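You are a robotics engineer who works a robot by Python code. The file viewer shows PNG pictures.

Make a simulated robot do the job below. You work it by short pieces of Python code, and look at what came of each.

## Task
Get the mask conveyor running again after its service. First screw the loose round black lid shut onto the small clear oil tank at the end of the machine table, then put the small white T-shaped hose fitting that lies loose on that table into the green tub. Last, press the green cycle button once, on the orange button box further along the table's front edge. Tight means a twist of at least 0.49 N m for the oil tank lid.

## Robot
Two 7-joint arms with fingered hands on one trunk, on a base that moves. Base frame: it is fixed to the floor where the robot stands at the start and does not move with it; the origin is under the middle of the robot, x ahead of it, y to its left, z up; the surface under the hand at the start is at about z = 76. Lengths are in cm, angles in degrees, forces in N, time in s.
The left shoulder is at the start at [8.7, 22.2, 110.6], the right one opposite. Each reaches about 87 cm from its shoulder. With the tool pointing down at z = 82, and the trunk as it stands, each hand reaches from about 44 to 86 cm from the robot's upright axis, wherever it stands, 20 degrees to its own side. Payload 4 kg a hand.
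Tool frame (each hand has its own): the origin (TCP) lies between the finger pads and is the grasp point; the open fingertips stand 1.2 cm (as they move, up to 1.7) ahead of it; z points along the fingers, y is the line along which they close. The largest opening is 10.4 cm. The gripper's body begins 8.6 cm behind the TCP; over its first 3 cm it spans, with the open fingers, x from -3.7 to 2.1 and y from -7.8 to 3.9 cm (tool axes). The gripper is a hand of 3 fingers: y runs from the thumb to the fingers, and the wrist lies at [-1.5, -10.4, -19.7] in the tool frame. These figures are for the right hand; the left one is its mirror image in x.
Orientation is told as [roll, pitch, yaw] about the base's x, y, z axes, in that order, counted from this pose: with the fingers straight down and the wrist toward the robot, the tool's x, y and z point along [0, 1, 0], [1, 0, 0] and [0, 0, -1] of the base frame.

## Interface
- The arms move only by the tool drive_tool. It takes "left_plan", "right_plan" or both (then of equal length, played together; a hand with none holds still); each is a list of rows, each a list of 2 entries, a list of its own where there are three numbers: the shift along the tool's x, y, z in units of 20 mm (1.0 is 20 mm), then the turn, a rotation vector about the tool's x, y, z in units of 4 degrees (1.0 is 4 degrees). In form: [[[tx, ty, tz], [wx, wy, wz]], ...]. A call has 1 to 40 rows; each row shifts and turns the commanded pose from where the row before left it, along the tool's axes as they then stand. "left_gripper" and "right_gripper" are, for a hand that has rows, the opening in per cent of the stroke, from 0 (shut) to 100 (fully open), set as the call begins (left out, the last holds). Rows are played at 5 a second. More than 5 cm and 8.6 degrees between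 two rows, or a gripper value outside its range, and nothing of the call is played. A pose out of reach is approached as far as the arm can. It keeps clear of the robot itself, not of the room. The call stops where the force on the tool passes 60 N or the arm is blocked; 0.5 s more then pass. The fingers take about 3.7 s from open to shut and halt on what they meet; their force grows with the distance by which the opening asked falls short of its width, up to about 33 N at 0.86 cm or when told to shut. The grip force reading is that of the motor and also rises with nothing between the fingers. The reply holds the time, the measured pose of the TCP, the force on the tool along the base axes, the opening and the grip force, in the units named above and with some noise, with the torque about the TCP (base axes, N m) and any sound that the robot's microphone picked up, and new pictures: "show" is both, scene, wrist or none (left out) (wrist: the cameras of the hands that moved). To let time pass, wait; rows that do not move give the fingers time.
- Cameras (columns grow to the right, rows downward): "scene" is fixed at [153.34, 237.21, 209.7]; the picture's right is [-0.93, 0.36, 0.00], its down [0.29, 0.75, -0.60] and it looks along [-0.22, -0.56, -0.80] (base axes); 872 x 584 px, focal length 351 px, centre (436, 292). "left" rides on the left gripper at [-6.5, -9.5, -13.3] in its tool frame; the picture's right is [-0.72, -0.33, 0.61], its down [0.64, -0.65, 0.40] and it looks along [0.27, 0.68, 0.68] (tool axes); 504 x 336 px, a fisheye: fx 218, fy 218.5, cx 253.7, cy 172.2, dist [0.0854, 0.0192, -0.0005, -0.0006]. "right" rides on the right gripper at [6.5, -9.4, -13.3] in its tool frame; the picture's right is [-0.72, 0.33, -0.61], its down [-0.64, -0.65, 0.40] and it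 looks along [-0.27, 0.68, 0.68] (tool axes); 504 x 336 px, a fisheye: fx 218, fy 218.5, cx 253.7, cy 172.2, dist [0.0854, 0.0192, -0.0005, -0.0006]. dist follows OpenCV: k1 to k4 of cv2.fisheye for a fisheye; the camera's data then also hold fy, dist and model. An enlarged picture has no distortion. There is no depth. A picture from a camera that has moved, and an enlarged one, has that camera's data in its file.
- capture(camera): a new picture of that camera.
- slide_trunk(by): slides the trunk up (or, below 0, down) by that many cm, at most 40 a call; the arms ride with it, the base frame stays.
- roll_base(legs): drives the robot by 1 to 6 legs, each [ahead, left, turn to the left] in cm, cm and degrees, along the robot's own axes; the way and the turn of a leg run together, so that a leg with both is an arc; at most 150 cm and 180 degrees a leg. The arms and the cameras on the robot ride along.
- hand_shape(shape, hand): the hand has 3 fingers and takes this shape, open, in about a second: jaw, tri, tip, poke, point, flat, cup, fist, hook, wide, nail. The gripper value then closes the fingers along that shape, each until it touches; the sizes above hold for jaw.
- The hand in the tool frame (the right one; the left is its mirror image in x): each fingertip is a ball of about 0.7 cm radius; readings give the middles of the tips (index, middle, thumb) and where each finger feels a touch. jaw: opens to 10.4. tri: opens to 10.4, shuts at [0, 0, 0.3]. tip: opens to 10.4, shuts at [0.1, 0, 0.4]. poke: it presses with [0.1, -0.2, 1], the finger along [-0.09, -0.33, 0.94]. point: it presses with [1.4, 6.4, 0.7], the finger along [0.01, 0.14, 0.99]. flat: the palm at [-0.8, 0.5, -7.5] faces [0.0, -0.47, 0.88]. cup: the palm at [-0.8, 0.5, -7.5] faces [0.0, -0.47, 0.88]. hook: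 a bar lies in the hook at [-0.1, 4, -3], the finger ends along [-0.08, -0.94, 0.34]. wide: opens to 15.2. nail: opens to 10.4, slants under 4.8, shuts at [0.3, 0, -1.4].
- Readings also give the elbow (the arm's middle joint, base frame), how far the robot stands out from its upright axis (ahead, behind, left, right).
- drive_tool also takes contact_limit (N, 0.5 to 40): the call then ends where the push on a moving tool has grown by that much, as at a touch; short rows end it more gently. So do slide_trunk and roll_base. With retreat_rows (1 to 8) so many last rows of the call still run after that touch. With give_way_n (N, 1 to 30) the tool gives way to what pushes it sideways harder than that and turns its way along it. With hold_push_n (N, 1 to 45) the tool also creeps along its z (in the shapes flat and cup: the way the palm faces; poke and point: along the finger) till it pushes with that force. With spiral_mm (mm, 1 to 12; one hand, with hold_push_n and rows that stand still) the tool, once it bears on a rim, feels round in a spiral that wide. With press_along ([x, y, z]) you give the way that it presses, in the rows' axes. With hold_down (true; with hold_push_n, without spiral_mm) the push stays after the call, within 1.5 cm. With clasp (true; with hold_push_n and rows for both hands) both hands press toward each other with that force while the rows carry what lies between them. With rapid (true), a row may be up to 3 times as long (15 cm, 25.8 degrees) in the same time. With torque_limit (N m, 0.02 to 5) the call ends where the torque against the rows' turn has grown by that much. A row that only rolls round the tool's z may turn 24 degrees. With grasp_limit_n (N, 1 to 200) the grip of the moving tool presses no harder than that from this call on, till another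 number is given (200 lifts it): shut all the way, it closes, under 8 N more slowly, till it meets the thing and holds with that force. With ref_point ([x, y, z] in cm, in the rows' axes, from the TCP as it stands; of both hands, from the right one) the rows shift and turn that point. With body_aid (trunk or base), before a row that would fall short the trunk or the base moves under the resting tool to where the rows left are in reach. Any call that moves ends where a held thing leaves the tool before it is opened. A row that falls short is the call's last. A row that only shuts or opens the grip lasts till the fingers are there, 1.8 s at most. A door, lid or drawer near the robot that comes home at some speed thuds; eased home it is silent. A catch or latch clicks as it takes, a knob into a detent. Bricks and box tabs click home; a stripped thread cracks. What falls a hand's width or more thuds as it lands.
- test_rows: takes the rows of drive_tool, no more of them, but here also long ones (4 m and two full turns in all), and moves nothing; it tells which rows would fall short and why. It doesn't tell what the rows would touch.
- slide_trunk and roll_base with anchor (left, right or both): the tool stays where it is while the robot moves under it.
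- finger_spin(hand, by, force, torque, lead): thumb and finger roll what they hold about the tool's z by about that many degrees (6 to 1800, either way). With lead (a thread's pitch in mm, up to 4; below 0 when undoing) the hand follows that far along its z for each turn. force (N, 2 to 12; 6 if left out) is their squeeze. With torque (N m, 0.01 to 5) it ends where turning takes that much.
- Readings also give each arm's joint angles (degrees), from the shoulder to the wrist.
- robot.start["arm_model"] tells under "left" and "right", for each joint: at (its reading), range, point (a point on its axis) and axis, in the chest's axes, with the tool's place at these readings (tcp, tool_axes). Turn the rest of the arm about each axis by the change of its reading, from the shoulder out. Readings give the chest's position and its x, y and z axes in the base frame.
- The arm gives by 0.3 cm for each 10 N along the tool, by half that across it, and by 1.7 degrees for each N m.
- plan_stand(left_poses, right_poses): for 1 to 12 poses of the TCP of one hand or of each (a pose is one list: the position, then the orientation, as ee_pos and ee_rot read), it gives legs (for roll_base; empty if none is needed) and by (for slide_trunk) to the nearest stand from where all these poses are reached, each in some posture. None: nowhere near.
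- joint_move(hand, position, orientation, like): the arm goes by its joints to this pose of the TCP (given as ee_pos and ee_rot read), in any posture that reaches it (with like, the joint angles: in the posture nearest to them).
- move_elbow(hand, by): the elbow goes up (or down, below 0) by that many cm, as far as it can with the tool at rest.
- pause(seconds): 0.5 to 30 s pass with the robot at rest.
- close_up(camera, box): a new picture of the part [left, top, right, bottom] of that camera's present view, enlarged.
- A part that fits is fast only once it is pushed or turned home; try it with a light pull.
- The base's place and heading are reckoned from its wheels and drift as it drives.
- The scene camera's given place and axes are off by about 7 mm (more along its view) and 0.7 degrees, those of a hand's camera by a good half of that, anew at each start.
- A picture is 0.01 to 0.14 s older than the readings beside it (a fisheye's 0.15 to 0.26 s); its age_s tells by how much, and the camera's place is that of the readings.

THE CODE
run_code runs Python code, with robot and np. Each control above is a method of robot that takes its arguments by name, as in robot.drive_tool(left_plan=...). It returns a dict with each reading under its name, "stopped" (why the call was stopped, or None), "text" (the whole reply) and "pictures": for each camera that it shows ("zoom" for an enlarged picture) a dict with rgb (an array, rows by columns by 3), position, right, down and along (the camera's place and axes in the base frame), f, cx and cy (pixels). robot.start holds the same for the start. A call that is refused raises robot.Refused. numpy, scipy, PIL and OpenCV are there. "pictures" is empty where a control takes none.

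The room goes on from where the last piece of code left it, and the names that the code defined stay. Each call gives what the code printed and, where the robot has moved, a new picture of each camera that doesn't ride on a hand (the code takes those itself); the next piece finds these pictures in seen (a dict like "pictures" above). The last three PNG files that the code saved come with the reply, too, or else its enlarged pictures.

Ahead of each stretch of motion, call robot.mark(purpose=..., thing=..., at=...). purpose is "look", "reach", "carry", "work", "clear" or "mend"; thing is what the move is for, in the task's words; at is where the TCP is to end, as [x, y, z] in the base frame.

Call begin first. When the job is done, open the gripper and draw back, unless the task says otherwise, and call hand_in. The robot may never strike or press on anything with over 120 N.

Request:
begin()

```text
The code runs in /workdir/runs/start0.
time_s: 0.0
left_ee_pos: [54.93, 26.88, 106.49]
left_ee_rot: [0.0, 0.1, 0.0]
left_ft_force: [-0.3, 0.2, 0.2]
left_moment: [0.02, 0.01, -0.03]
left_width: 10.35
left_finger_force: 0.1
left_shape: jaw
left_fingertips: [[-0.69, 5.73, 0.37], [1.12, 5.86, 0.41], [0.0, -5.95, 0.19]]
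left_joint angles: [55.8, 72.7, -21.2, 115.3, 71.1, -95.3, 45.8]
left_elbow: [25.72, 49.34, 110.24]
right_ee_pos: [58.02, -14.61, 107.51]
right_ee_rot: [0.0, 0.2, 0.0]
right_ft_force: [0.2, 0.0, -0.1]
right_moment: [0.01, -0.01, -0.02]
right_width: 10.36
right_finger_force: 0.1
right_shape: jaw
right_fingertips: [[0.58, 5.79, 0.27], [-1.1, 5.86, 0.34], [-0.01, -5.85, 0.26]]
right_joint angles: [75.4, 57.6, -39.7, 108.8, -114.4, 98.9, -122.1]
right_elbow: [34.51, -41.54, 112.96]
trunk travel left (down, up): [-51.2, 42.8]
robot x, y, heading: [0.01, -0.12, 0.2]
stands out: [65.8, 33.1, 57.2, 49.3]
chest position: [0.32, -0.01, 109.79]
chest axes: [[1.0, 0.0, -0.0027], [0.0, 1.0, -0.0005], [0.0027, 0.0005, 1.0]]
at 0 s; pictures: scene
```

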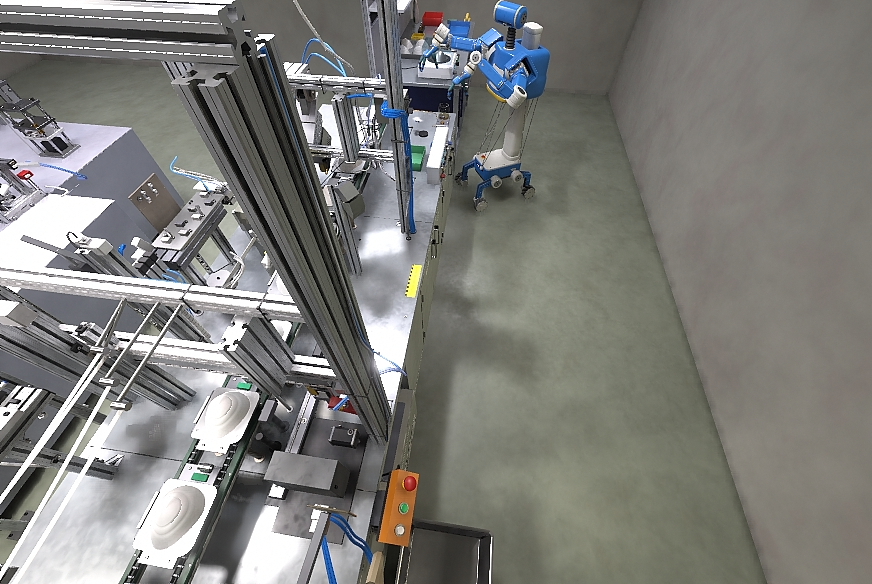

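```python
from PIL import Image
import json
print(robot.start.keys())
print(robot.start['arm_model'])
def save(p,name,scale=1):
    im=Image.fromarray(p['rgb'])
    if scale!=1: im=im.resize((int(im.width*scale),int(im.height*scale)),Image.LANCZOS)
    im.save(name)
r=robot.close_up(camera='scene',box=[370,60,500,190]); z0=r['pictures']['zoom']; save(z0,'z0.png'); print({k:v for k,v in z0.items() if k!='rgb'}, z0['rgb'].shape)
r=robot.capture(camera='left'); L0=r['pictures']['left']; save(L0,'L0.png',2); print({k:v for k,v in L0.items() if k!='rgb'})
r=robot.capture(camera='right'); R0=r['pictures']['right']; save(R0,'R0.png',2); print({k:v for k,v in R0.items() if k!='rgb'})
```

```text
dict_keys(['stopped', 'text', 'time_s', 'left_ee_pos', 'left_ee_rot', 'left_ft_force', 'left_moment', 'left_width', 'left_finger_force', 'left_shape', 'left_fingertips', 'left_joint angles', 'left_elbow', 'right_ee_pos', 'right_ee_rot', 'right_ft_force', 'right_moment', 'right_width', 'right_finger_force', 'right_shape', 'right_fingertips', 'right_joint angles', 'right_elbow', 'trunk travel left (down, up)', 'robot x, y, heading', 'stands out', 'chest position', 'chest axes', 'pictures', 'arm_model'])
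{'left': {'at': [55.79, 72.72, -21.24, 115.26, 71.15, -95.29, 45.85], 'range': [[-66.0, 170.0], [-23.0, 147.0], [-147.0, 147.0], [2.0, 144.0], [-164.0, 164.0], [-115.0, 115.0], [-172.0, 172.0]], 'point': [[6.71, 15.44, 0.11], [8.42, 22.17, 0.99], [12.91, 30.64, 0.42], [25.71, 49.27, 0.66], [33.04, 43.86, 6.21], [43.84, 28.31, 16.93], [47.17, 28.31, 12.55]], 'axis': [[0.0008, -0.9552, -0.296], [0.5602, -0.2448, 0.7914], [-0.4682, -0.8817, 0.0586], [0.434, -0.2873, -0.8539], [-0.4963, 0.7148, -0.4927], [-0.5713, -0.6963, -0.4346], [-0.6051, -0.0004, 0.7961]], 'slides': [False, False, False, False, False, False, False], 'tcp': [54.37, 26.81, -2.75], 'tool_axes': [[0.0001, 1.0, 0.0006], [1.0, -0.0001, 0.0041], [0.0041, 0.0006, -1.0]]}, 'right': {'at': [75.41, 57.63, -39.75, 108.85, -114.44, 98.87, -122.05], 'range': [[-66.0, 170.0], [-23.0, 147.0], [-147.0, 147.0], [2.0, 144.0], [-164.0, 164.0], [-115.0, 115.0], [-172.0, 172.0]], 'point': [[6.71, -15.56, 0.1], [8.71, -22.1, 1.58], [15.78, -28.59, 1.67], [34.06, -41.78, 3.31], [40.04, -34.5, 8.31], [47.09, -16.28, 17.9], [50.42, -16.27, 13.52]], 'axis': [[-0.0008, -0.9555, 0.295], [-0.2494, -0.2855, -0.9254], [0.7365, -0.6763, 0.0102], [-0.324, -0.3396, 0.883], [0.3239, 0.8371, 0.4408], [-0.6752, 0.5309, -0.5122], [0.6049, 0.001, -0.7963]], 'slides': [False, False, False, False, False, False, False], 'tcp': [57.61, -14.75, -1.78], 'tool_axes': [[-0.0004, 1.0, 0.0009], [1.0, 0.0004, 0.0038], [0.0038, 0.0009, -1.0]]}}
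{'position': array([153.34, 237.21, 209.7 ]), 'right': array([-0.932 ,  0.3624,  0.    ]), 'down': array([ 0.2909,  0.7483, -0.5962]), 'along': array([-0.2161, -0.5557, -0.8028]), 'f': 1578.5, 'cx': 440.5, 'cy': 1042.2, 'age_s': 0.054} (584, 872, 3)
{'position': array([ 45.5 ,  20.4 , 119.75]), 'right': array([-0.3259, -0.7203, -0.6123]), 'down': array([-0.6535,  0.6397, -0.4047]), 'along': array([ 0.6832,  0.2682, -0.6792]), 'f': 218.0, 'cx': 253.7, 'cy': 172.2, 'fy': 218.5, 'dist': array([ 0.0854,  0.0192, -0.0005, -0.0006]), 'model': 'fisheye', 'age_s': 0.203}
{'position': array([ 48.83,  -8.05, 120.59]), 'right': array([ 0.3263, -0.7186,  0.6141]), 'down': array([-0.6533, -0.641 , -0.4029]), 'along': array([ 0.6831, -0.2698, -0.6786]), 'f': 218.0, 'cx': 253.7, 'cy': 172.2, 'fy': 218.5, 'dist': array([ 0.0854,  0.0192, -0.0005, -0.0006]), 'model': 'fisheye', 'age_s': 0.224}
at 0 s; pictures: z0.png, L0.png, R0.png
```

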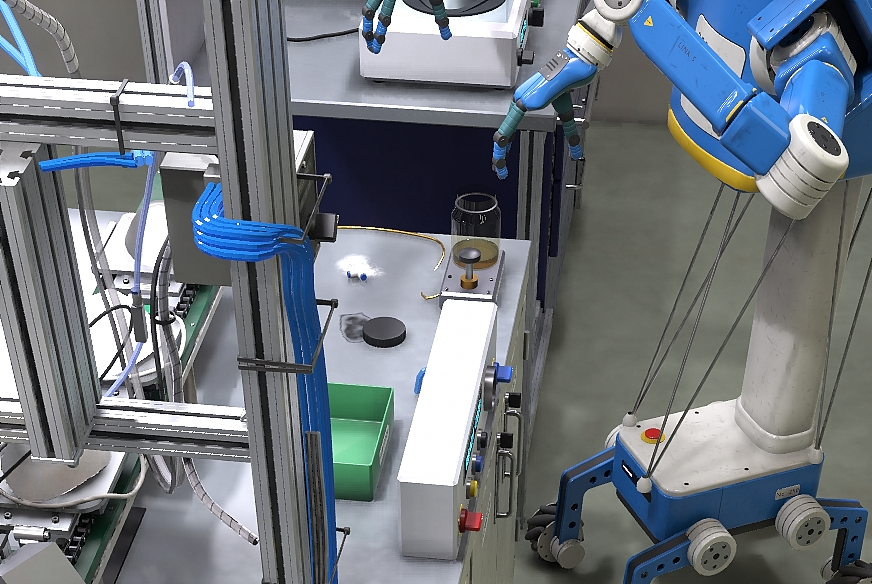

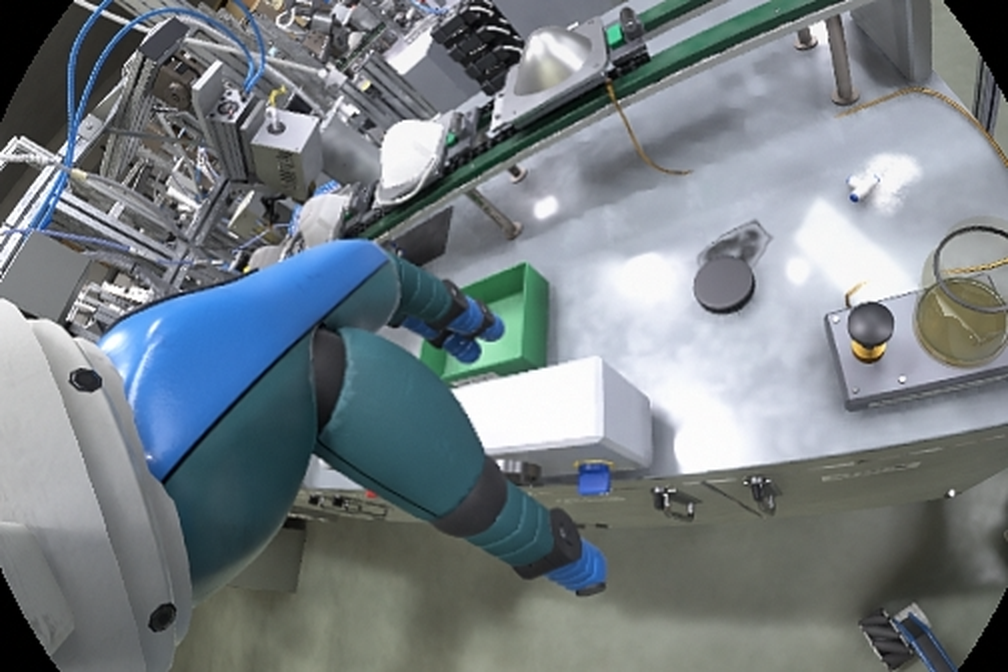

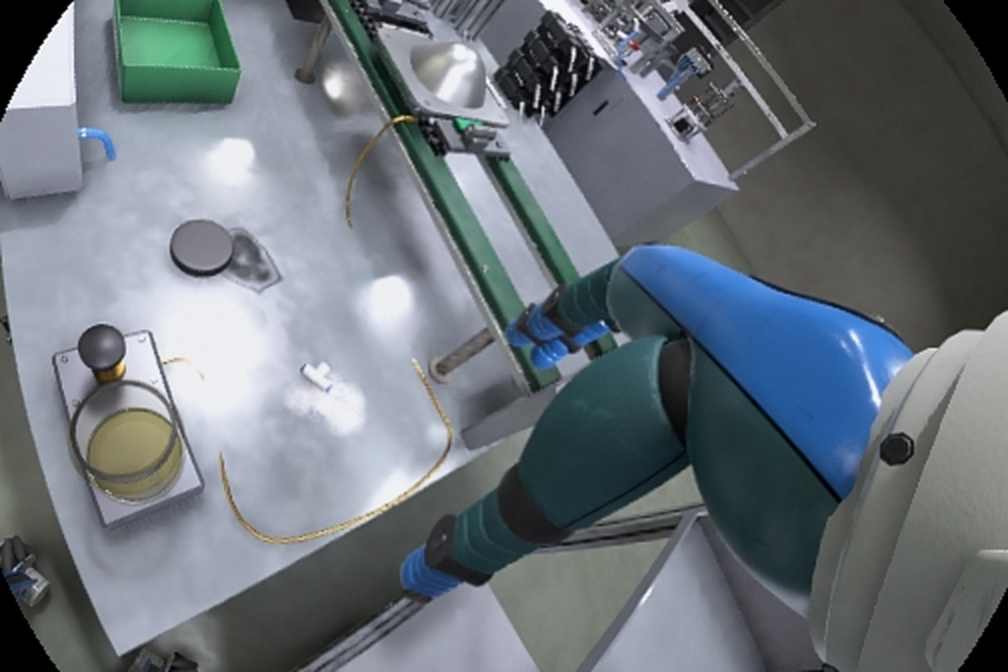

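```python
import cv2
from scipy.spatial.transform import Rotation as Rot
def ray(p,u,v):
    if p.get('model')=='fisheye':
        K=np.array([[p['f'],0,p['cx']],[0,p['fy'],p['cy']],[0,0,1.]])
        x,y=cv2.fisheye.undistortPoints(np.array([[[u,v]]],float),K,np.array(p['dist'],float))[0,0]
    else:
        x=(u-p['cx'])/p['f']; y=(v-p['cy'])/p.get('fy',p['f'])
    d=np.array(p['along'])+x*np.array(p['right'])+y*np.array(p['down'])
    return np.array(p['position'],float), d/np.linalg.norm(d)
def onz(p,u,v,z):
    o,d=ray(p,u,v); return o+d*(z-o[2])/d[2]
def tri(*obs):
    A=np.zeros((3,3));b=np.zeros(3);rs=[ray(*o) for o in obs]
    for o,d in rs:
        M=np.eye(3)-np.outer(d,d);A+=M;b+=M@o
    X=np.linalg.solve(A,b)
    return X,[round(float(np.linalg.norm(np.cross(X-o,d))),2) for o,d in rs]
def proj(p,X):
    X=np.atleast_2d(np.array(X,float))-np.array(p['position'])
    c=np.stack([X@np.array(p['right']),X@np.array(p['down']),X@np.array(p['along'])],1)
    if p.get('model')=='fisheye':
        r=np.hypot(c[:,0],c[:,1]); th=np.arctan2(r,c[:,2]); k=p['dist']
        td=th*(1+k[0]*th**2+k[1]*th**4+k[2]*th**6+k[3]*th**8)
        return np.stack([p['f']*td*c[:,0]/r+p['cx'],p['fy']*td*c[:,1]/r+p['cy']],1)
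    return np.stack([p['f']*c[:,0]/c[:,2]+p['cx'],p.get('fy',p['f'])*c[:,1]/c[:,2]+p['cy']],1)
def zoom(cam,box,name):
    r=robot.close_up(camera=cam,box=box); z=r['pictures']['zoom']; save(z,name); return z
np.set_printoptions(precision=2,suppress=True)
zR1=zoom('right',[10,145,130,275],'zR1.png')
zR2=zoom('right',[70,90,190,220],'zR2.png')
zL1=zoom('left',[390,95,504,215],'zL1.png')
for z in (zR1,zR2,zL1): print({k:v for k,v in z.items() if k!='rgb'}, z['rgb'].shape)
```

```text
{'position': array([ 48.83,  -8.05, 120.59]), 'right': array([ 0.33, -0.72,  0.61]), 'down': array([-0.65, -0.64, -0.4 ]), 'along': array([ 0.68, -0.27, -0.68]), 'f': 456.6, 'cx': 786.1, 'cy': 127.1, 'age_s': 0.224} (504, 504, 3)
{'position': array([ 48.83,  -8.05, 120.59]), 'right': array([ 0.33, -0.72,  0.61]), 'down': array([-0.65, -0.64, -0.4 ]), 'along': array([ 0.68, -0.27, -0.68]), 'f': 662.5, 'cx': 702.0, 'cy': 320.0, 'age_s': 0.224} (504, 504, 3)
{'position': array([ 45.5 ,  20.4 , 119.75]), 'right': array([-0.33, -0.72, -0.61]), 'down': array([-0.65,  0.64, -0.4 ]), 'along': array([ 0.68,  0.27, -0.68]), 'f': 476.0, 'cx': -329.6, 'cy': 311.2, 'age_s': 0.203} (504, 504, 3)
at 0 s; pictures: zR1.png, zR2.png, zL1.png
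```

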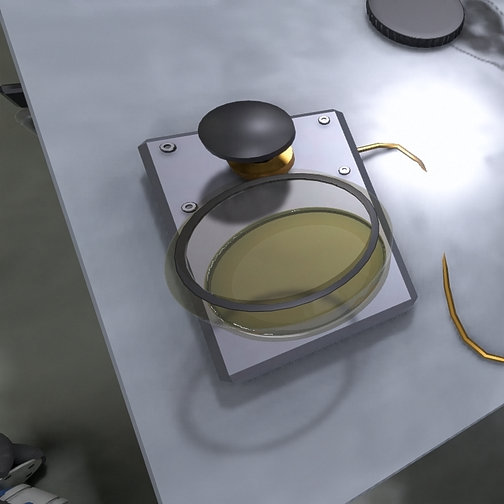

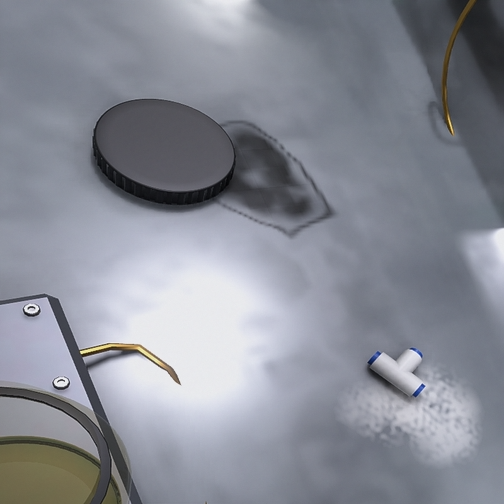

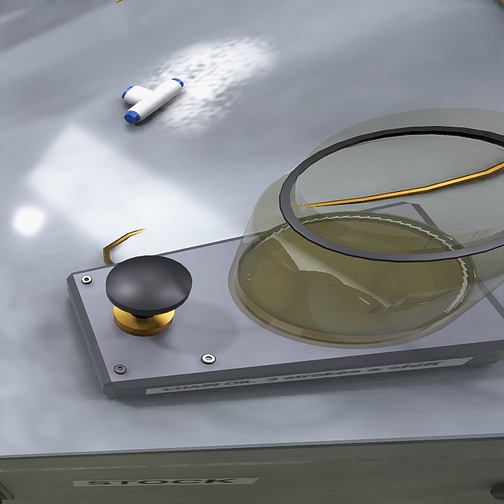

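```python
zL2=zoom('left',[330,110,400,180],'zL2.png')
zS1=zoom('scene',[405,95,465,145],'zS1.png')
zS2=zoom('scene',[360,455,460,555],'zS2.png')
for z in (zL2,zS1,zS2): print({k:v for k,v in z.items() if k!='rgb'}, z['rgb'].shape)
```

```text
{'position': array([ 45.5 ,  20.4 , 119.75]), 'right': array([-0.33, -0.72, -0.61]), 'down': array([-0.65,  0.64, -0.4 ]), 'along': array([ 0.68,  0.27, -0.68]), 'f': 1230.5, 'cx': -444.1, 'cy': 428.3, 'age_s': 0.203} (504, 504, 3)
{'position': array([153.34, 237.21, 209.7 ]), 'right': array([-0.93,  0.36,  0.  ]), 'down': array([ 0.29,  0.75, -0.6 ]), 'along': array([-0.22, -0.56, -0.8 ]), 'f': 4104.2, 'cx': 447.7, 'cy': 2301.0, 'age_s': 0.054} (584, 872, 3)
{'position': array([153.34, 237.21, 209.7 ]), 'right': array([-0.93,  0.36,  0.  ]), 'down': array([ 0.29,  0.75, -0.6 ]), 'along': array([-0.22, -0.56, -0.8 ]), 'f': 2052.1, 'cx': 587.8, 'cy': -951.9, 'age_s': 0.054} (584, 872, 3)
at 0 s; pictures: zL2.png, zS1.png, zS2.png
```

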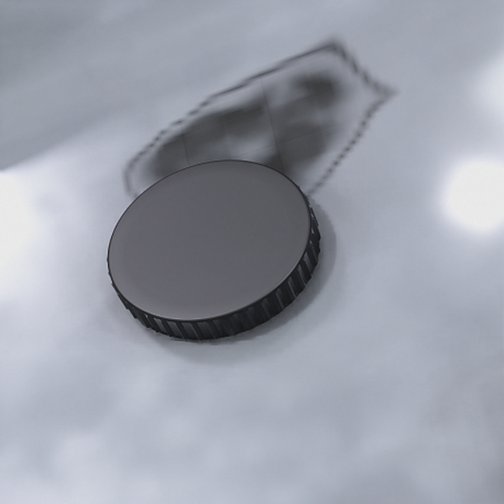

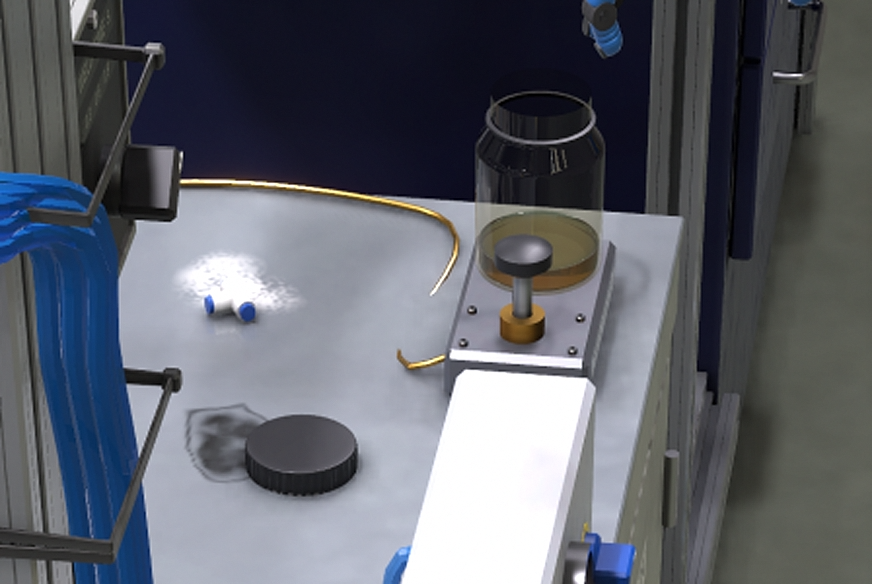

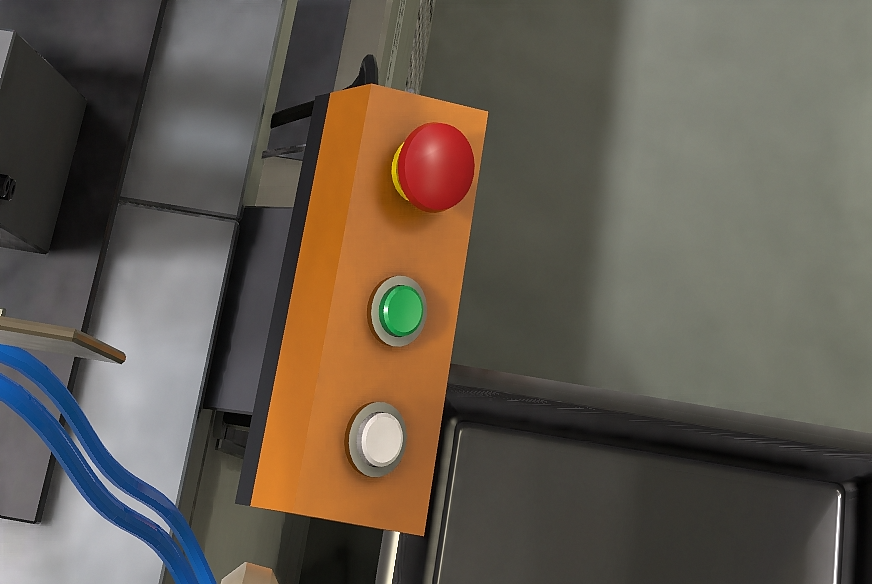

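```python
print('lid top', tri((zR2,164.5,145),(zL2,209,240)), tri((zR2,164.5,145),(zL2,209,240),(zS1,301.5,444)))
print('fit end A (near +y)', tri((zR2,374,358),(zL1,131,117)), tri((zR2,374,358),(zL1,131,117),(zS1,246,312)))
print('fit end B', tri((zR2,419,391),(zL1,179,82)))
print('fit stem', tri((zR2,417,353),(zL1,127,92)),tri((zR2,417,353),(zL1,127,92),(zS1,209,305)))
print('screw1', tri((zR1,324,120),(zL1,86,280)), tri((zR1,324,120),(zL1,86,280),(zS1,463,343)))
print('screw2', tri((zR1,168,147),(zL1,120,369)), tri((zR1,168,147),(zL1,120,369),(zS1,573,351)))
print('screw3', tri((zR1,189,207),(zL1,208,359)), tri((zR1,189,207),(zL1,208,359),(zS1,580,318)))
print('knob', tri((zR1,247,128),(zL1,149,281)))
print('hose tip', tri((zR1,426,170),(zL1,145,230)))
print('table corner', onz(R0,119/2,655/2,76), onz(zS1,683,217,76))
from scipy.optimize import least_squares
def fitcircle(obs,x0):
    def res(x):
        out=[]
        for p,pts in obs:
            for u,v in pts:
                P=onz(p,u,v,x[2]); out.append(np.hypot(P[0]-x[0],P[1]-x[1])-x[3])
        return out
    s=least_squares(res,x0); return s.x, np.round(s.fun,2)
ringR=[(175,262),(200,302),(240,311),(320,297),(381,225),(360,186),(305,173),(230,192),(190,226)]
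ringL=[(279,200),(295,232),(350,257),(410,264),(480,256),(300,164),(360,137),(430,126),(490,132)]
print(fitcircle([(zR1,ringR),(zL1,ringL)],[50,-10,90,3.5]))
lidR=[(94,135),(110,107),(153,99),(200,110),(235,153),(218,185),(180,192),(130,179),(103,157)]
lidL=[(108,262),(125,210),(170,174),(228,160),(285,177),(311,222),(290,278),(245,310),(190,321),(135,305)]
print(fitcircle([(zR2,lidR),(zL2,lidL)],[60,0,78,3.5]))
for z,n in ((zR1,'a'),(zL1,'b')): save(z,n+'.png',2)
Image.fromarray(zS1['rgb'][50:330,440:640]).resize((800,1120),Image.BICUBIC).save('c.png')
```

```text
lid top (array([72.29, 11.06, 78.25]), [0.07, 0.07]) (array([73.85, 11.05, 76.49]), [1.03, 0.5, 1.02])
fit end A (near +y) (array([69.65, -5.93, 77.49]), [0.07, 0.07]) (array([71.2 , -6.68, 75.47]), [1.04, 0.6, 1.0])
fit end B (array([69.43, -9.42, 77.8 ]), [0.0, 0.0])
fit stem (array([71.77, -7.71, 77.4 ]), [0.05, 0.05]) (array([73.27, -8.46, 75.49]), [0.9, 0.57, 0.81])
screw1 (array([60.39,  6.78, 79.58]), [0.05, 0.05]) (array([61.38,  6.55, 78.24]), [0.97, 0.49, 1.18])
screw2 (array([54.58, 10.1 , 79.53]), [0.03, 0.03]) (array([55.37,  9.94, 78.38]), [0.91, 0.51, 1.24])
screw3 (array([52.6 ,  6.7 , 79.55]), [0.01, 0.01]) (array([53.37,  6.44, 78.38]), [0.94, 0.57, 1.32])
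knob (array([56.43,  6.7 , 84.73]), [0.03, 0.03])
hose tip (array([62.15,  0.62, 76.57]), [0.03, 0.03])
table corner [39.1 -8.1 76. ] [41.78 -7.4  76.  ]
(array([52.57, -0.17, 88.45,  3.39]), array([ 0.01,  0.08, -0.06, -0.17, -0.05,  0.13,  0.01, -0.1 , -0.11,
       -0.03,  0.  ,  0.03,  0.07,  0.1 , -0.01, -0.04,  0.07,  0.07]))
(array([72.62, 11.06, 77.98,  3.33]), array([ 0.05,  0.04, -0.12, -0.04, -0.09,  0.06,  0.02,  0.02,  0.03,
        0.04,  0.09,  0.09,  0.03, -0.07, -0.06,  0.01,  0.  , -0.05,
       -0.06]))
at 0 s; pictures: a.png, b.png, c.png
```

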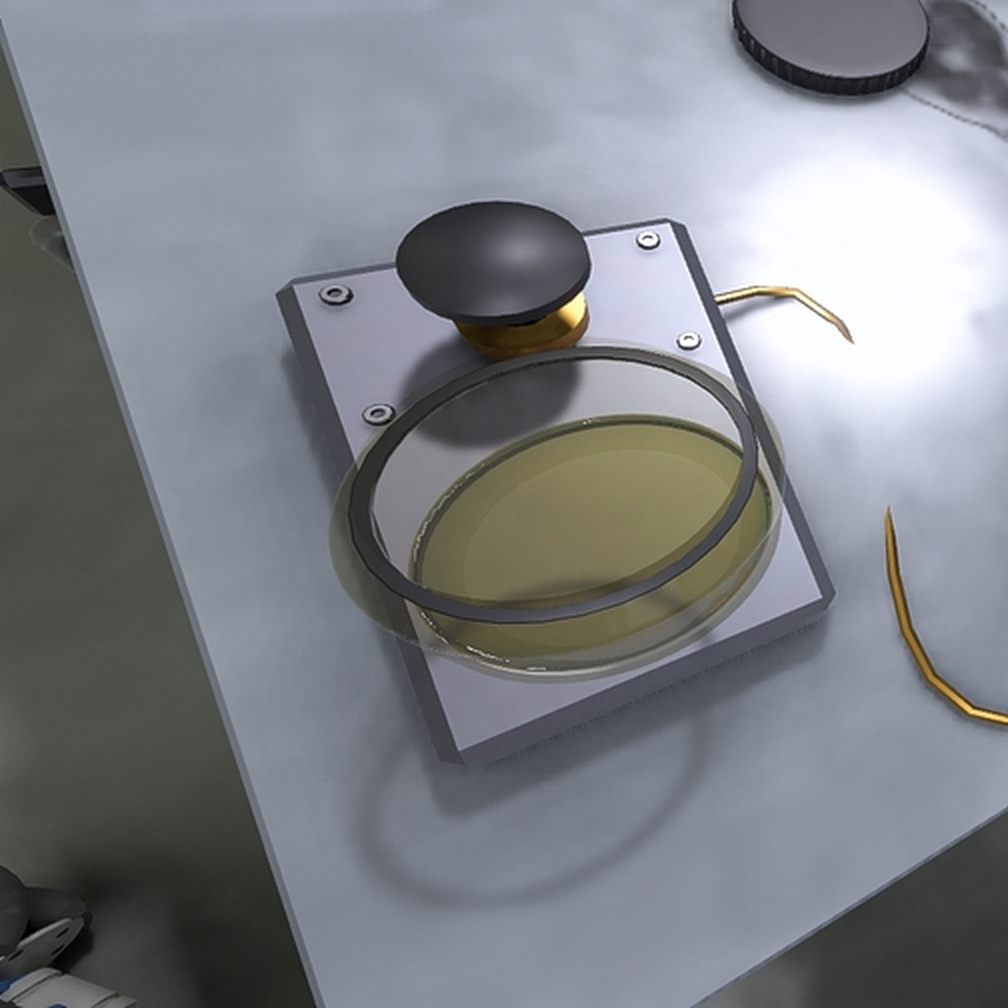

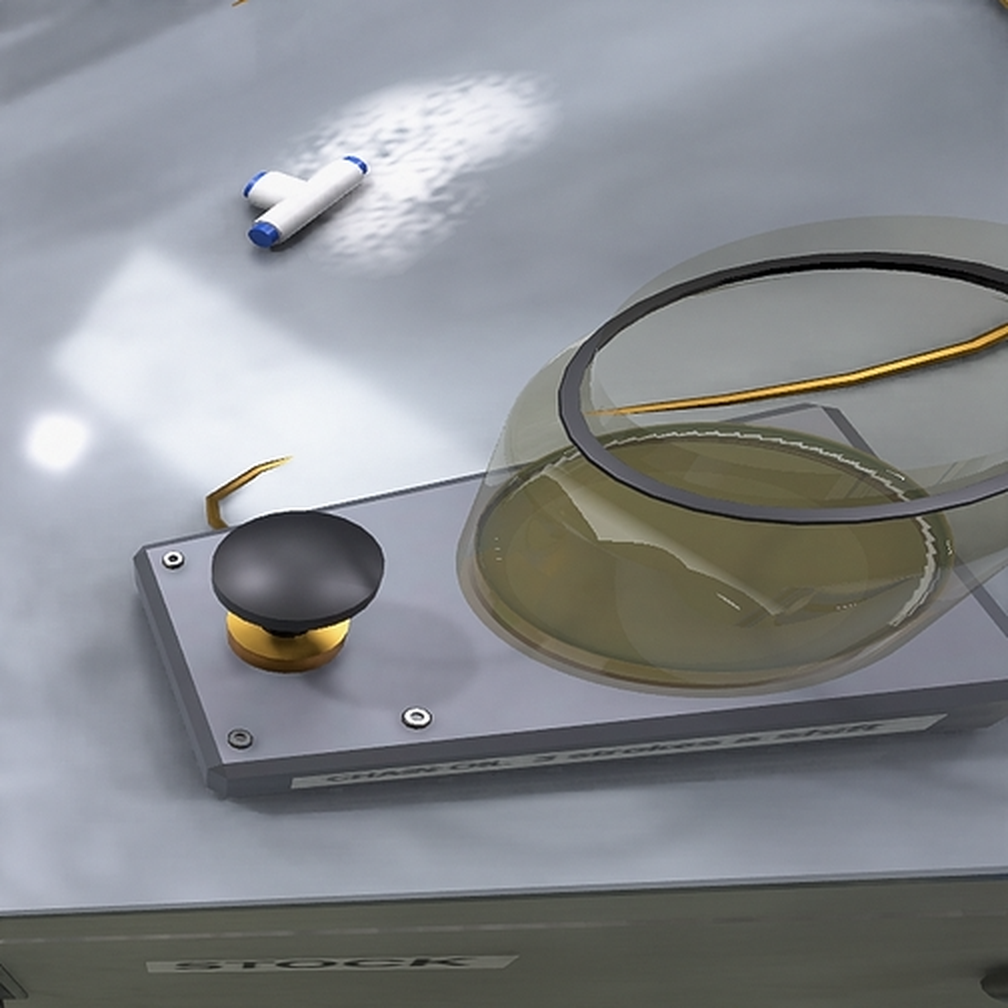

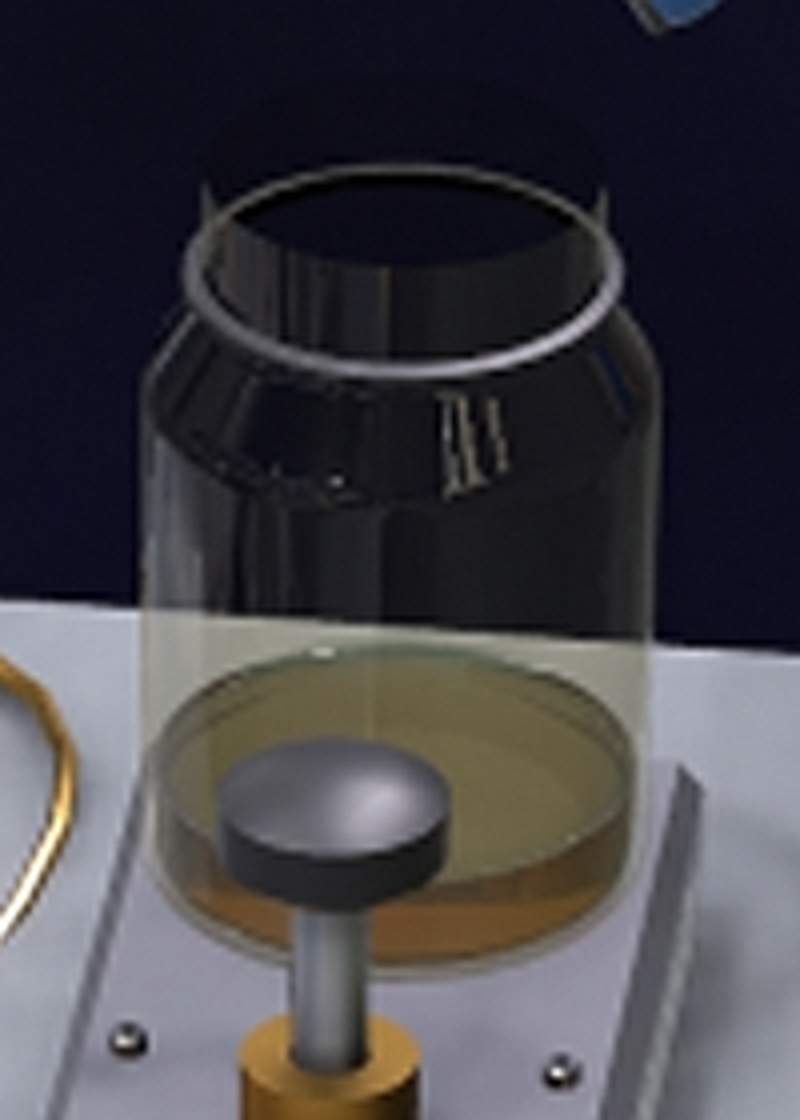

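```python
R00=np.array([[0,1,0],[1,0,0],[0,0,-1.]]).T
def Rm(rpy): return Rot.from_euler('xyz',rpy,degrees=True).as_matrix()@R00
def rpy(R): return Rot.from_matrix(R@R00.T).as_euler('xyz',degrees=True)
state=dict(robot.start)
def upd(r):
    for k,v in r.items():
        if k not in('pictures','text'): state[k]=v
    return r
def pose(h): return np.array(state[h+'_ee_pos'],float), Rm(state[h+'_ee_rot'])
def rows_from(p,R,poses):
    rows=[]
    for q,Q in poses:
        t=R.T@(np.array(q)-p)/2.0; w=Rot.from_matrix(R.T@Q).as_rotvec(degrees=True)/4.0
        rows.append([[float(a) for a in t],[float(a) for a in w]]); p=np.array(q,float);R=Q
    return rows
T=np.array([52.6,-0.2,90.5])
for h in ('right','left'):
    p,R=pose(h)
    for sgn in (1,-1):
        poses=[(T,Rm([0,0,0]))]+[(T,Rm([0,0,sgn*a])) for a in range(15,256,15)]
        r=robot.test_rows(**{h+'_plan':rows_from(p,R,poses)})
        print(h,sgn,r['text'][:900]);print()
```

```text
right 1 right hand would fall short: row 12, 13, 14, 15, 16, 17, 18 (row 12: joint 3, 5 at its end (1 is at the shoulder); short by 0.1 cm and 14.0 degrees; another posture of the arm reaches the last pose; with body_aid the robot looks for a place from which the rows are in reach)
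right fingertips at the last pose, as now bent (base frame): [[51.8, -6.0, 90.3], [50.1, -5.7, 90.2], [54.2, 5.4, 90.4]]

right -1 every row is in reach
right fingertips at the last pose, as now bent (base frame): [[50.6, 5.2, 90.3], [52.2, 5.7, 90.2], [54.2, -6.0, 90.4]]

left 1 left hand would fall short: row 7, 8, 9, 10, 11, 12, 13, 14, 15, 16, 17, 18 (row 7: the arm would meet the other arm; short by 0.0 cm and 6.0 degrees; another posture of the arm reaches the last pose; with body_aid the robot looks for a place from which the rows are in reach)
left fingertips at the last pose, as now bent (base frame): [[50.4, -5.7, 90.3], [52.1, -6.2, 90.2], [54.0, 5.5, 90.4]]

left -1 left hand would fall short: row 18 (row 18: joint 6, 7 at its end (1 is at the shoulder); short by 0.2 cm and 17.0 degrees; the last pose is in reach with the trunk moved by 10.0 cm; with body_aid the robot looks for a place from which the rows are in reach)
left fingertips at the last pose, as now bent (base frame): [[51.6, 5.5, 90.3], [49.9, 5.2, 90.2], [54.0, -5.9, 90.4]]
at 0 s; pictures: scene
```

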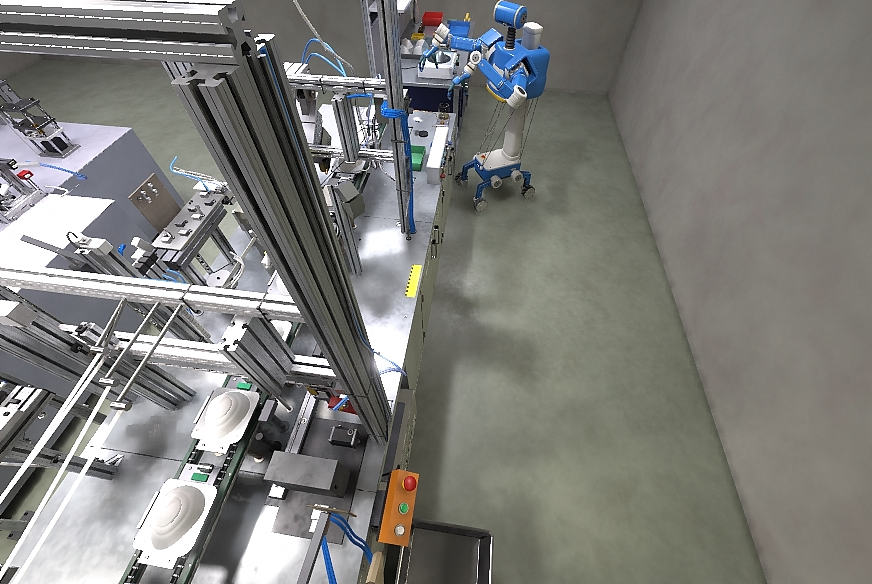

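```python
zR3=zoom('right',[0,0,180,120],'zR3.png')
zL3=zoom('left',[190,90,340,250],'zL3.png')
zS3=zoom('scene',[270,40,480,260],'zS3.png')
for n,(u,v) in dict(post=(405,235),edge1=(437,228),edge2=(404,365),post2=(378,440),obox=(403,508),edge3=(372,540)).items():
    print(n,onz(seen['scene'],u,v,76))
for u,v in [(119,655),(60,500),(20,370),(2,250)]: print(onz(R0,u/2,v/2,76.3))
for u,v in [(1000,425),(800,460),(660,477)]: print(onz(L0,u/2,v/2,76.3))
```

```text
post [119.05 102.95  76.  ]
edge1 [101.01 104.14  76.  ]
edge2 [143.13 174.7   76.  ]
post2 [160.98 199.11  76.  ]
obox [159.08 222.37  76.  ]
edge3 [170.71 226.98  76.  ]
[39.16 -8.1  76.3 ]
[46.11  3.04 76.3 ]
[51.64 13.5  76.3 ]
[57.84 24.45 76.3 ]
[44.81  2.37 76.3 ]
[53.52 17.28 76.3 ]
[60.34 29.09 76.3 ]
at 0 s; pictures: zR3.png, zL3.png, zS3.png
```

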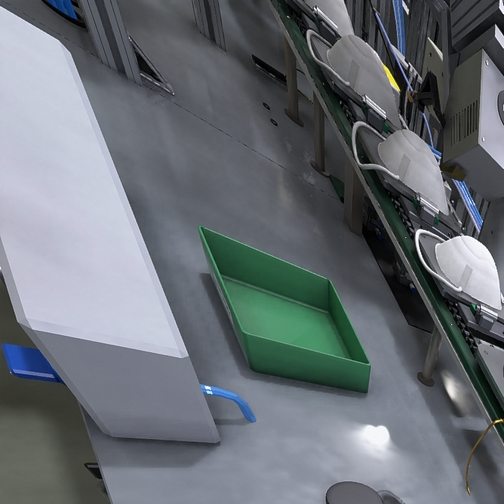

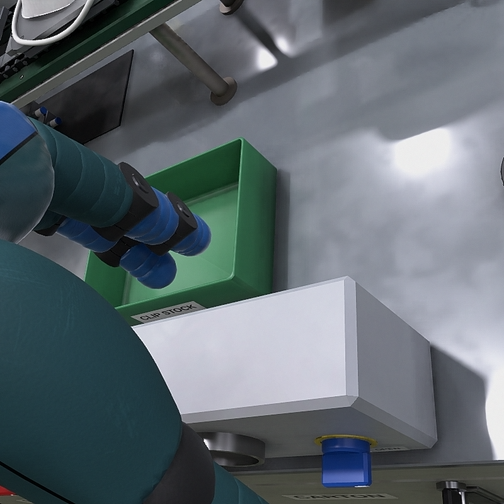

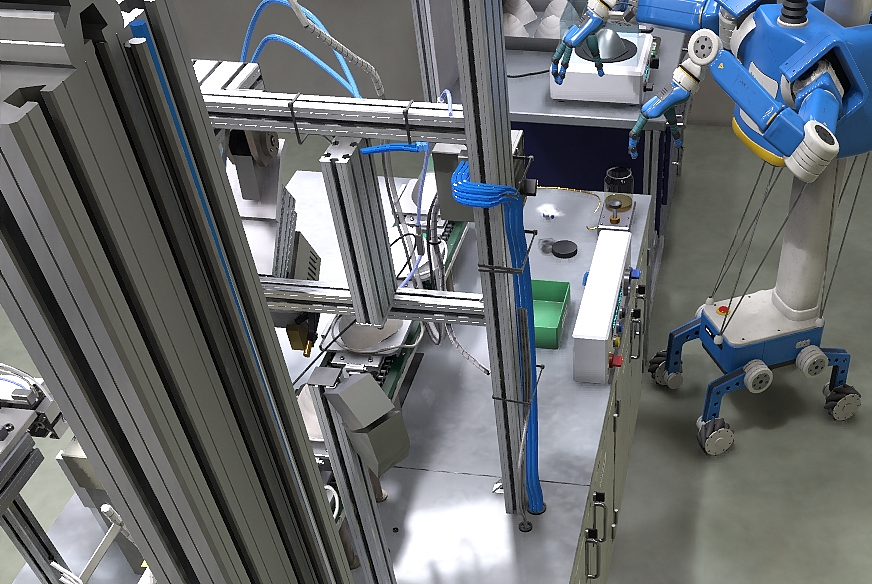

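```python
print('tub near-front top', tri((zR3,242,334),(zL3,235,278)))
print('tub near-back top', tri((zR3,370,363),(zL3,242,139)))
print('tub near-back bot', tri((zR3,367,392),(zL3,276,169)))
print('box top back', tri((zR3,187,357),(zL3,353,278)))
print('box bot back', tri((zR3,219,443),(zL3,431,343)))
print('conv post', tri((zR3,425,379),(zL3,223,91)))
zt=tri((zR3,242,334),(zL3,235,278))[0][2]
print('tub far', onz(zR3,200,227,zt), onz(zR3,331,279,zt))
Ld=np.array([72.5,11.05,78.3])
p,R=pose('right')
for y in (0,30,60,90,120):
    poses=[(Ld+[0,0,10],Rm([0,0,y])),(Ld,Rm([0,0,y])),(Ld+[0,0,8],Rm([0,0,y])),(T+[0,0,4],Rm([0,0,135])),(T,Rm([0,0,135]))]+[(T,Rm([0,0,a])) for a in range(115,-300,-20)]
    r=robot.test_rows(right_plan=rows_from(p,R,poses)); print(y,r['text'][:400]);print()
```

```text
tub near-front top (array([79.61, 34.2 , 82.33]), [0.21, 0.21])
tub near-back top (array([92.23, 27.28, 82.63]), [0.03, 0.03])
tub near-back bot (array([92.21, 27.2 , 76.93]), [0.03, 0.03])
box top back (array([68.13, 25.39, 88.21]), [0.06, 0.06])
box bot back (array([67.93, 25.36, 76.59]), [0.05, 0.05])
conv post (array([107.39,  26.94,  77.28]), [0.17, 0.17])
tub far [89.29 50.75 82.33] [102.36  44.18  82.33]
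0 right hand would fall short: row 4, 5, 6, 7, 8, 9 (row 4: joint 7 at its end (1 is at the shoulder); short by 14.8 cm and 82.0 degrees; another posture of the arm reaches the last pose; with body_aid the robot looks for a place from which the rows are in reach)
right fingertips at the last pose, as now bent (base frame): [[53.6, 5.5, 90.3], [55.3, 5.1, 90.2], [51.2, -6.0, 90.4]]

30 right hand would fall short: row 4, 5, 6, 7, 8, 9 (row 4: joint 7 at its end (1 is at the shoulder); short by 20.5 cm and 89.0 degrees; another posture of the arm reaches the last pose; with body_aid the robot looks for a place from which the rows are in reach)
right fingertips at the last pose, as now bent (base frame): [[53.6, 5.5, 90.3], [55.3, 5.1, 90.2], [51.2, -6.0, 90.4]]

60 right hand would fall short: row 1, 2, 3, 4, 5, 6, 7, 8, 9 (row 1: joint 7 at its end (1 is at the shoulder); short by 8.3 cm and 15.0 degrees; another posture of the arm reaches the last pose; with body_aid the robot looks for a place from which the rows are in reach)
right fingertips at the last pose, as now bent (base frame): [[53.6, 5.5, 90.3], [55.3, 5.1, 90.2], [51.2, -6.0, 90.4]]

90 right hand would fall short: row 1, 2, 3, 4, 5, 6, 7, 8, 9 (row 1: joint 7 at its end (1 is at the shoulder); short by 16.5 cm and 42.0 degrees; another posture of the arm reaches the last pose; with body_aid the robot looks for a place from which the rows are in reach)
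right fingertips at the last pose, as now bent (base frame): [[53.6, 5.5, 90.3], [55.3, 5.1, 90.2], [51.2, -6.0, 90.4]]

120 right hand would fall short: row 1, 2, 3, 4, 5, 6, 7, 8, 9 (row 1: joint 7 at its end (1 is at the shoulder); short by 21.3 cm and 73.0 degrees; another posture of the arm reaches the last pose; with body_aid the robot looks for a place from which the rows are in reach)
right fingertips at the last pose, as now bent (base frame): [[53.6, 5.5, 90.3], [55.3, 5.1, 90.2], [51.2, -6.0, 90.4]]
at 0 s; pictures: scene
```

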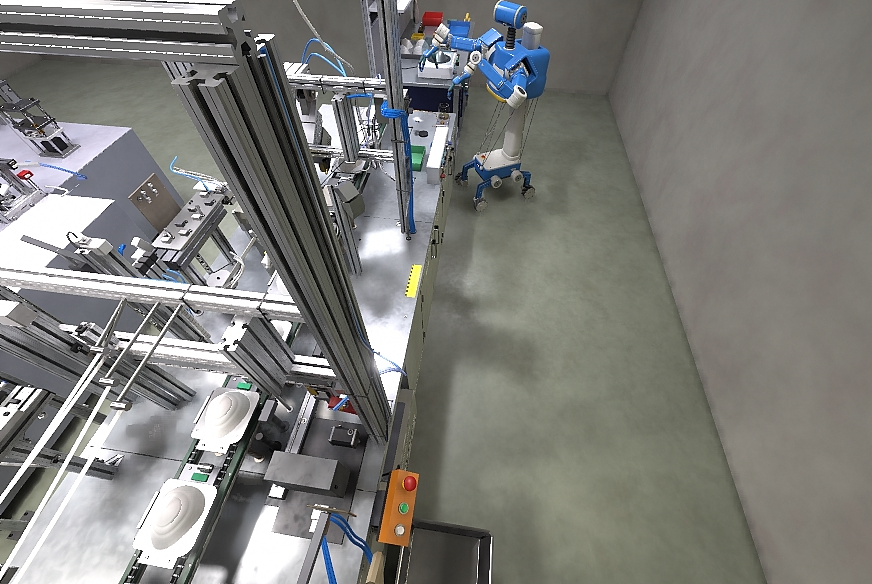

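```python
from scipy.interpolate import CubicSpline, PchipInterpolator
def path(p0,e0,way,step=3.5,ang=7.0,ease=True,nmin=2):
    """way: list of (pos, rpy); smooth pchip path, eased"""
    P=np.array([p0]+[w[0] for w in way],float); E=np.array([e0]+[w[1] for w in way],float)
    d=np.maximum(np.linalg.norm(np.diff(P,axis=0),axis=1)/step,np.linalg.norm(np.diff(E,axis=0),axis=1)/ang)+1e-6
    s=np.r_[0,np.cumsum(d)]
    fp=PchipInterpolator(s,P); fe=PchipInterpolator(s,E)
    ss=np.linspace(0,s[-1],600); PP=fp(ss);EE=fe(ss)
    dd=np.maximum(np.linalg.norm(np.diff(PP,axis=0),axis=1)/step,np.linalg.norm(np.diff(EE,axis=0),axis=1)/ang)+1e-9
    a=np.r_[0,np.cumsum(dd)]; L=a[-1]
    n=max(nmin,int(np.ceil(L+(2 if ease else 0))))
    v=np.ones(n)
    if ease:
        for i in range(n): v[i]=min(1,(i+1)/3,(n-i)/3)
    t=np.cumsum(v)/v.sum()*L
    sv=np.interp(t,a,ss)
    return [(fp(x),Rm(fe(x))) for x in sv]
p,R=pose('right')
for y0,y1 in ((40,40),(45,50),(50,60),(60,60),(50,75)):
    poses=[(Ld+[0,0,7],Rm([0,0,y0])),(Ld,Rm([0,0,y0])),(Ld+[-3,-2,11],Rm([0,0,y0])),(T+[0,0,4],Rm([0,0,y1])),(T,Rm([0,0,y1]))]+[(T,Rm([0,0,a])) for a in range(y1-15,y1-450,-15)]
    r=robot.test_rows(right_plan=rows_from(p,R,poses)); print(y0,y1,r['text'][:400]);print()
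# lid height
for pz,pts in ((zL2,[(200,338),(250,328),(300,292),(160,333)]),(zR2,[(175,205),(130,193),(210,199)])):
    for u,v in pts:
        f=lambda z:np.hypot(*(onz(pz,u,v,z[0])[:2]-[72.62,11.06]))-3.45
        print(least_squares(f,[76.]).x,end=' ')
```

```text
40 40 right hand would fall short: row 1, 2 (row 1: joint 7 at its end (1 is at the shoulder); short by 0.4 cm and 0.0 degrees; another posture of the arm reaches the last pose; with body_aid the robot looks for a place from which the rows are in reach)
right fingertips at the last pose, as now bent (base frame): [[57.8, -3.1, 90.3], [56.9, -4.6, 90.2], [47.9, 3.1, 90.4]]

45 50 right hand would fall short: row 1, 2, 3 (row 1: joint 7 at its end (1 is at the shoulder); short by 2.5 cm and 3.0 degrees; another posture of the arm reaches the last pose; with body_aid the robot looks for a place from which the rows are in reach)
right fingertips at the last pose, as now bent (base frame): [[58.2, -2.2, 90.3], [57.6, -3.8, 90.2], [47.3, 2.2, 90.4]]

50 60 right hand would fall short: row 1, 2, 3 (row 1: joint 7 at its end (1 is at the shoulder); short by 4.5 cm and 6.0 degrees; another posture of the arm reaches the last pose; with body_aid the robot looks for a place from which the rows are in reach)
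right fingertips at the last pose, as now bent (base frame): [[58.5, -1.2, 90.3], [58.1, -2.9, 90.2], [47.0, 1.2, 90.3]]

60 60 right hand would fall short: row 1, 2, 3, 4 (row 1: joint 7 at its end (1 is at the shoulder); short by 8.6 cm and 15.0 degrees; another posture of the arm reaches the last pose; with body_aid the robot looks for a place from which the rows are in reach)
right fingertips at the last pose, as now bent (base frame): [[58.5, -1.2, 90.3], [58.1, -2.9, 90.2], [47.0, 1.2, 90.4]]

50 75 right hand would fall short: row 1, 2, 3, 4, 5, 6 (row 1: joint 7 at its end (1 is at the shoulder); short by 4.5 cm and 6.0 degrees; another posture of the arm reaches the last pose; with body_aid the robot looks for a place from which the rows are in reach)
right fingertips at the last pose, as now bent (base frame): [[58.5, 0.3, 90.3], [58.6, -1.4, 90.2], [46.8, -0.3, 90.3]]

[76.99] [76.94] [77.01] [76.88] [76.67] [76.71] [76.79]
at 0 s; pictures: scene
```

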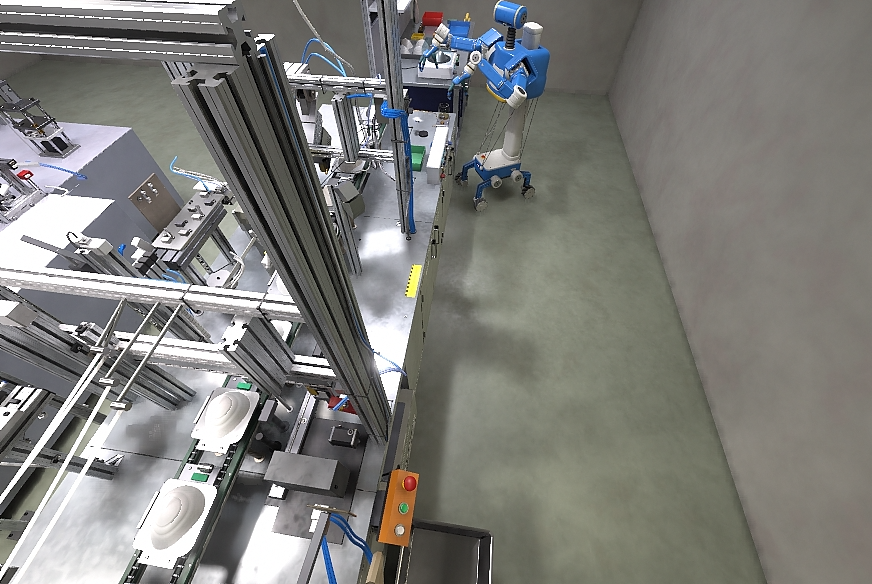

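```python
cmd={h:[np.array(state[h+'_ee_pos'],float),np.array(state[h+'_ee_rot'],float)] for h in('left','right')}
def brief(r,h):
    print('t',r['time_s'],'stopped:',r['stopped'])
    for k in('ee_pos','ee_rot','ft_force','moment','width','finger_force','fingertips','joint angles','elbow'):
        print(' ',k,r.get(h+'_'+k))
    extra=[l for l in r['text'].split('\n') if not l.startswith(('left_','right_','time_s','chest axes','stands out')) or 'touch' in l or 'mean' in l]
    print('\n'.join(extra))
def go(h,way,step=3.5,ang=7.0,ease=True,grip=None,still=0,frm=None,nmin=2,**kw):
    p0,e0=frm if frm is not None else cmd[h]
    poses=path(p0,e0,way,step,ang,ease,nmin)
    rows=rows_from(p0,Rm(e0),poses)+[[[0,0,0],[0,0,0]]]*still
    t=robot.test_rows(**{h+'_plan':rows})
    if 'every row is in reach' not in t['text'] and 'body_aid' not in kw:
        print('NOT MOVED',t['text']); return None
    a={h+'_plan':rows}
    if grip is not None: a[h+'_gripper']=grip
    r=upd(robot.drive_tool(**a,**kw))
    if r['stopped']: cmd[h]=[np.array(r[h+'_ee_pos'],float),np.array(r[h+'_ee_rot'],float)]
    else: cmd[h]=[np.array(way[-1][0],float),np.array(way[-1][1],float)]
    brief(r,h); return r
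robot.mark(purpose='reach',thing='round black lid',at=[72.5,11.05,78.2])
r=go('right',[([69.5,6.5,92],[0,0,16]),([72.5,11.05,83],[0,0,20])],grip=85)
R1=robot.capture(camera='right')['pictures']['right']; save(R1,'R1.png',2)
zL4=zoom('left',[310,70,430,190],'zL4.png')
c=proj(R1,[72.5,11.05,79.5])[0]; print(c)
zR4=zoom('right',[int(c[0]-75),int(c[1]-65),int(c[0]+75),int(c[1]+85)],'zR4.png')
```

```text
t 4.0 stopped: None
  ee_pos [72.55, 10.9, 83.22]
  ee_rot [0.3, -0.2, 19.9]
  ft_force [-0.5, 0.1, -0.4]
  moment [0.04, 0.01, -0.03]
  width 8.92
  finger_force 0.0
  fingertips [[0.58, 5.13, 0.43], [-1.09, 5.23, 0.35], [0.03, -5.2, 0.31]]
  joint angles [77.7, 9.1, -60.6, 46.7, -129.8, 58.0, -144.6]
  elbow [39.77, -16.7, 104.14]
right joints allow a turn about the tool's z of: [40.0, -10.0]
trunk travel left (down, up): [-51.2, 42.8]
robot x, y, heading: [0.01, -0.12, 0.2]
chest position: [0.29, 0.16, 109.52]
[223.82 224.64]
at 4 s; pictures: scene, R1.png, zL4.png, zR4.png
```

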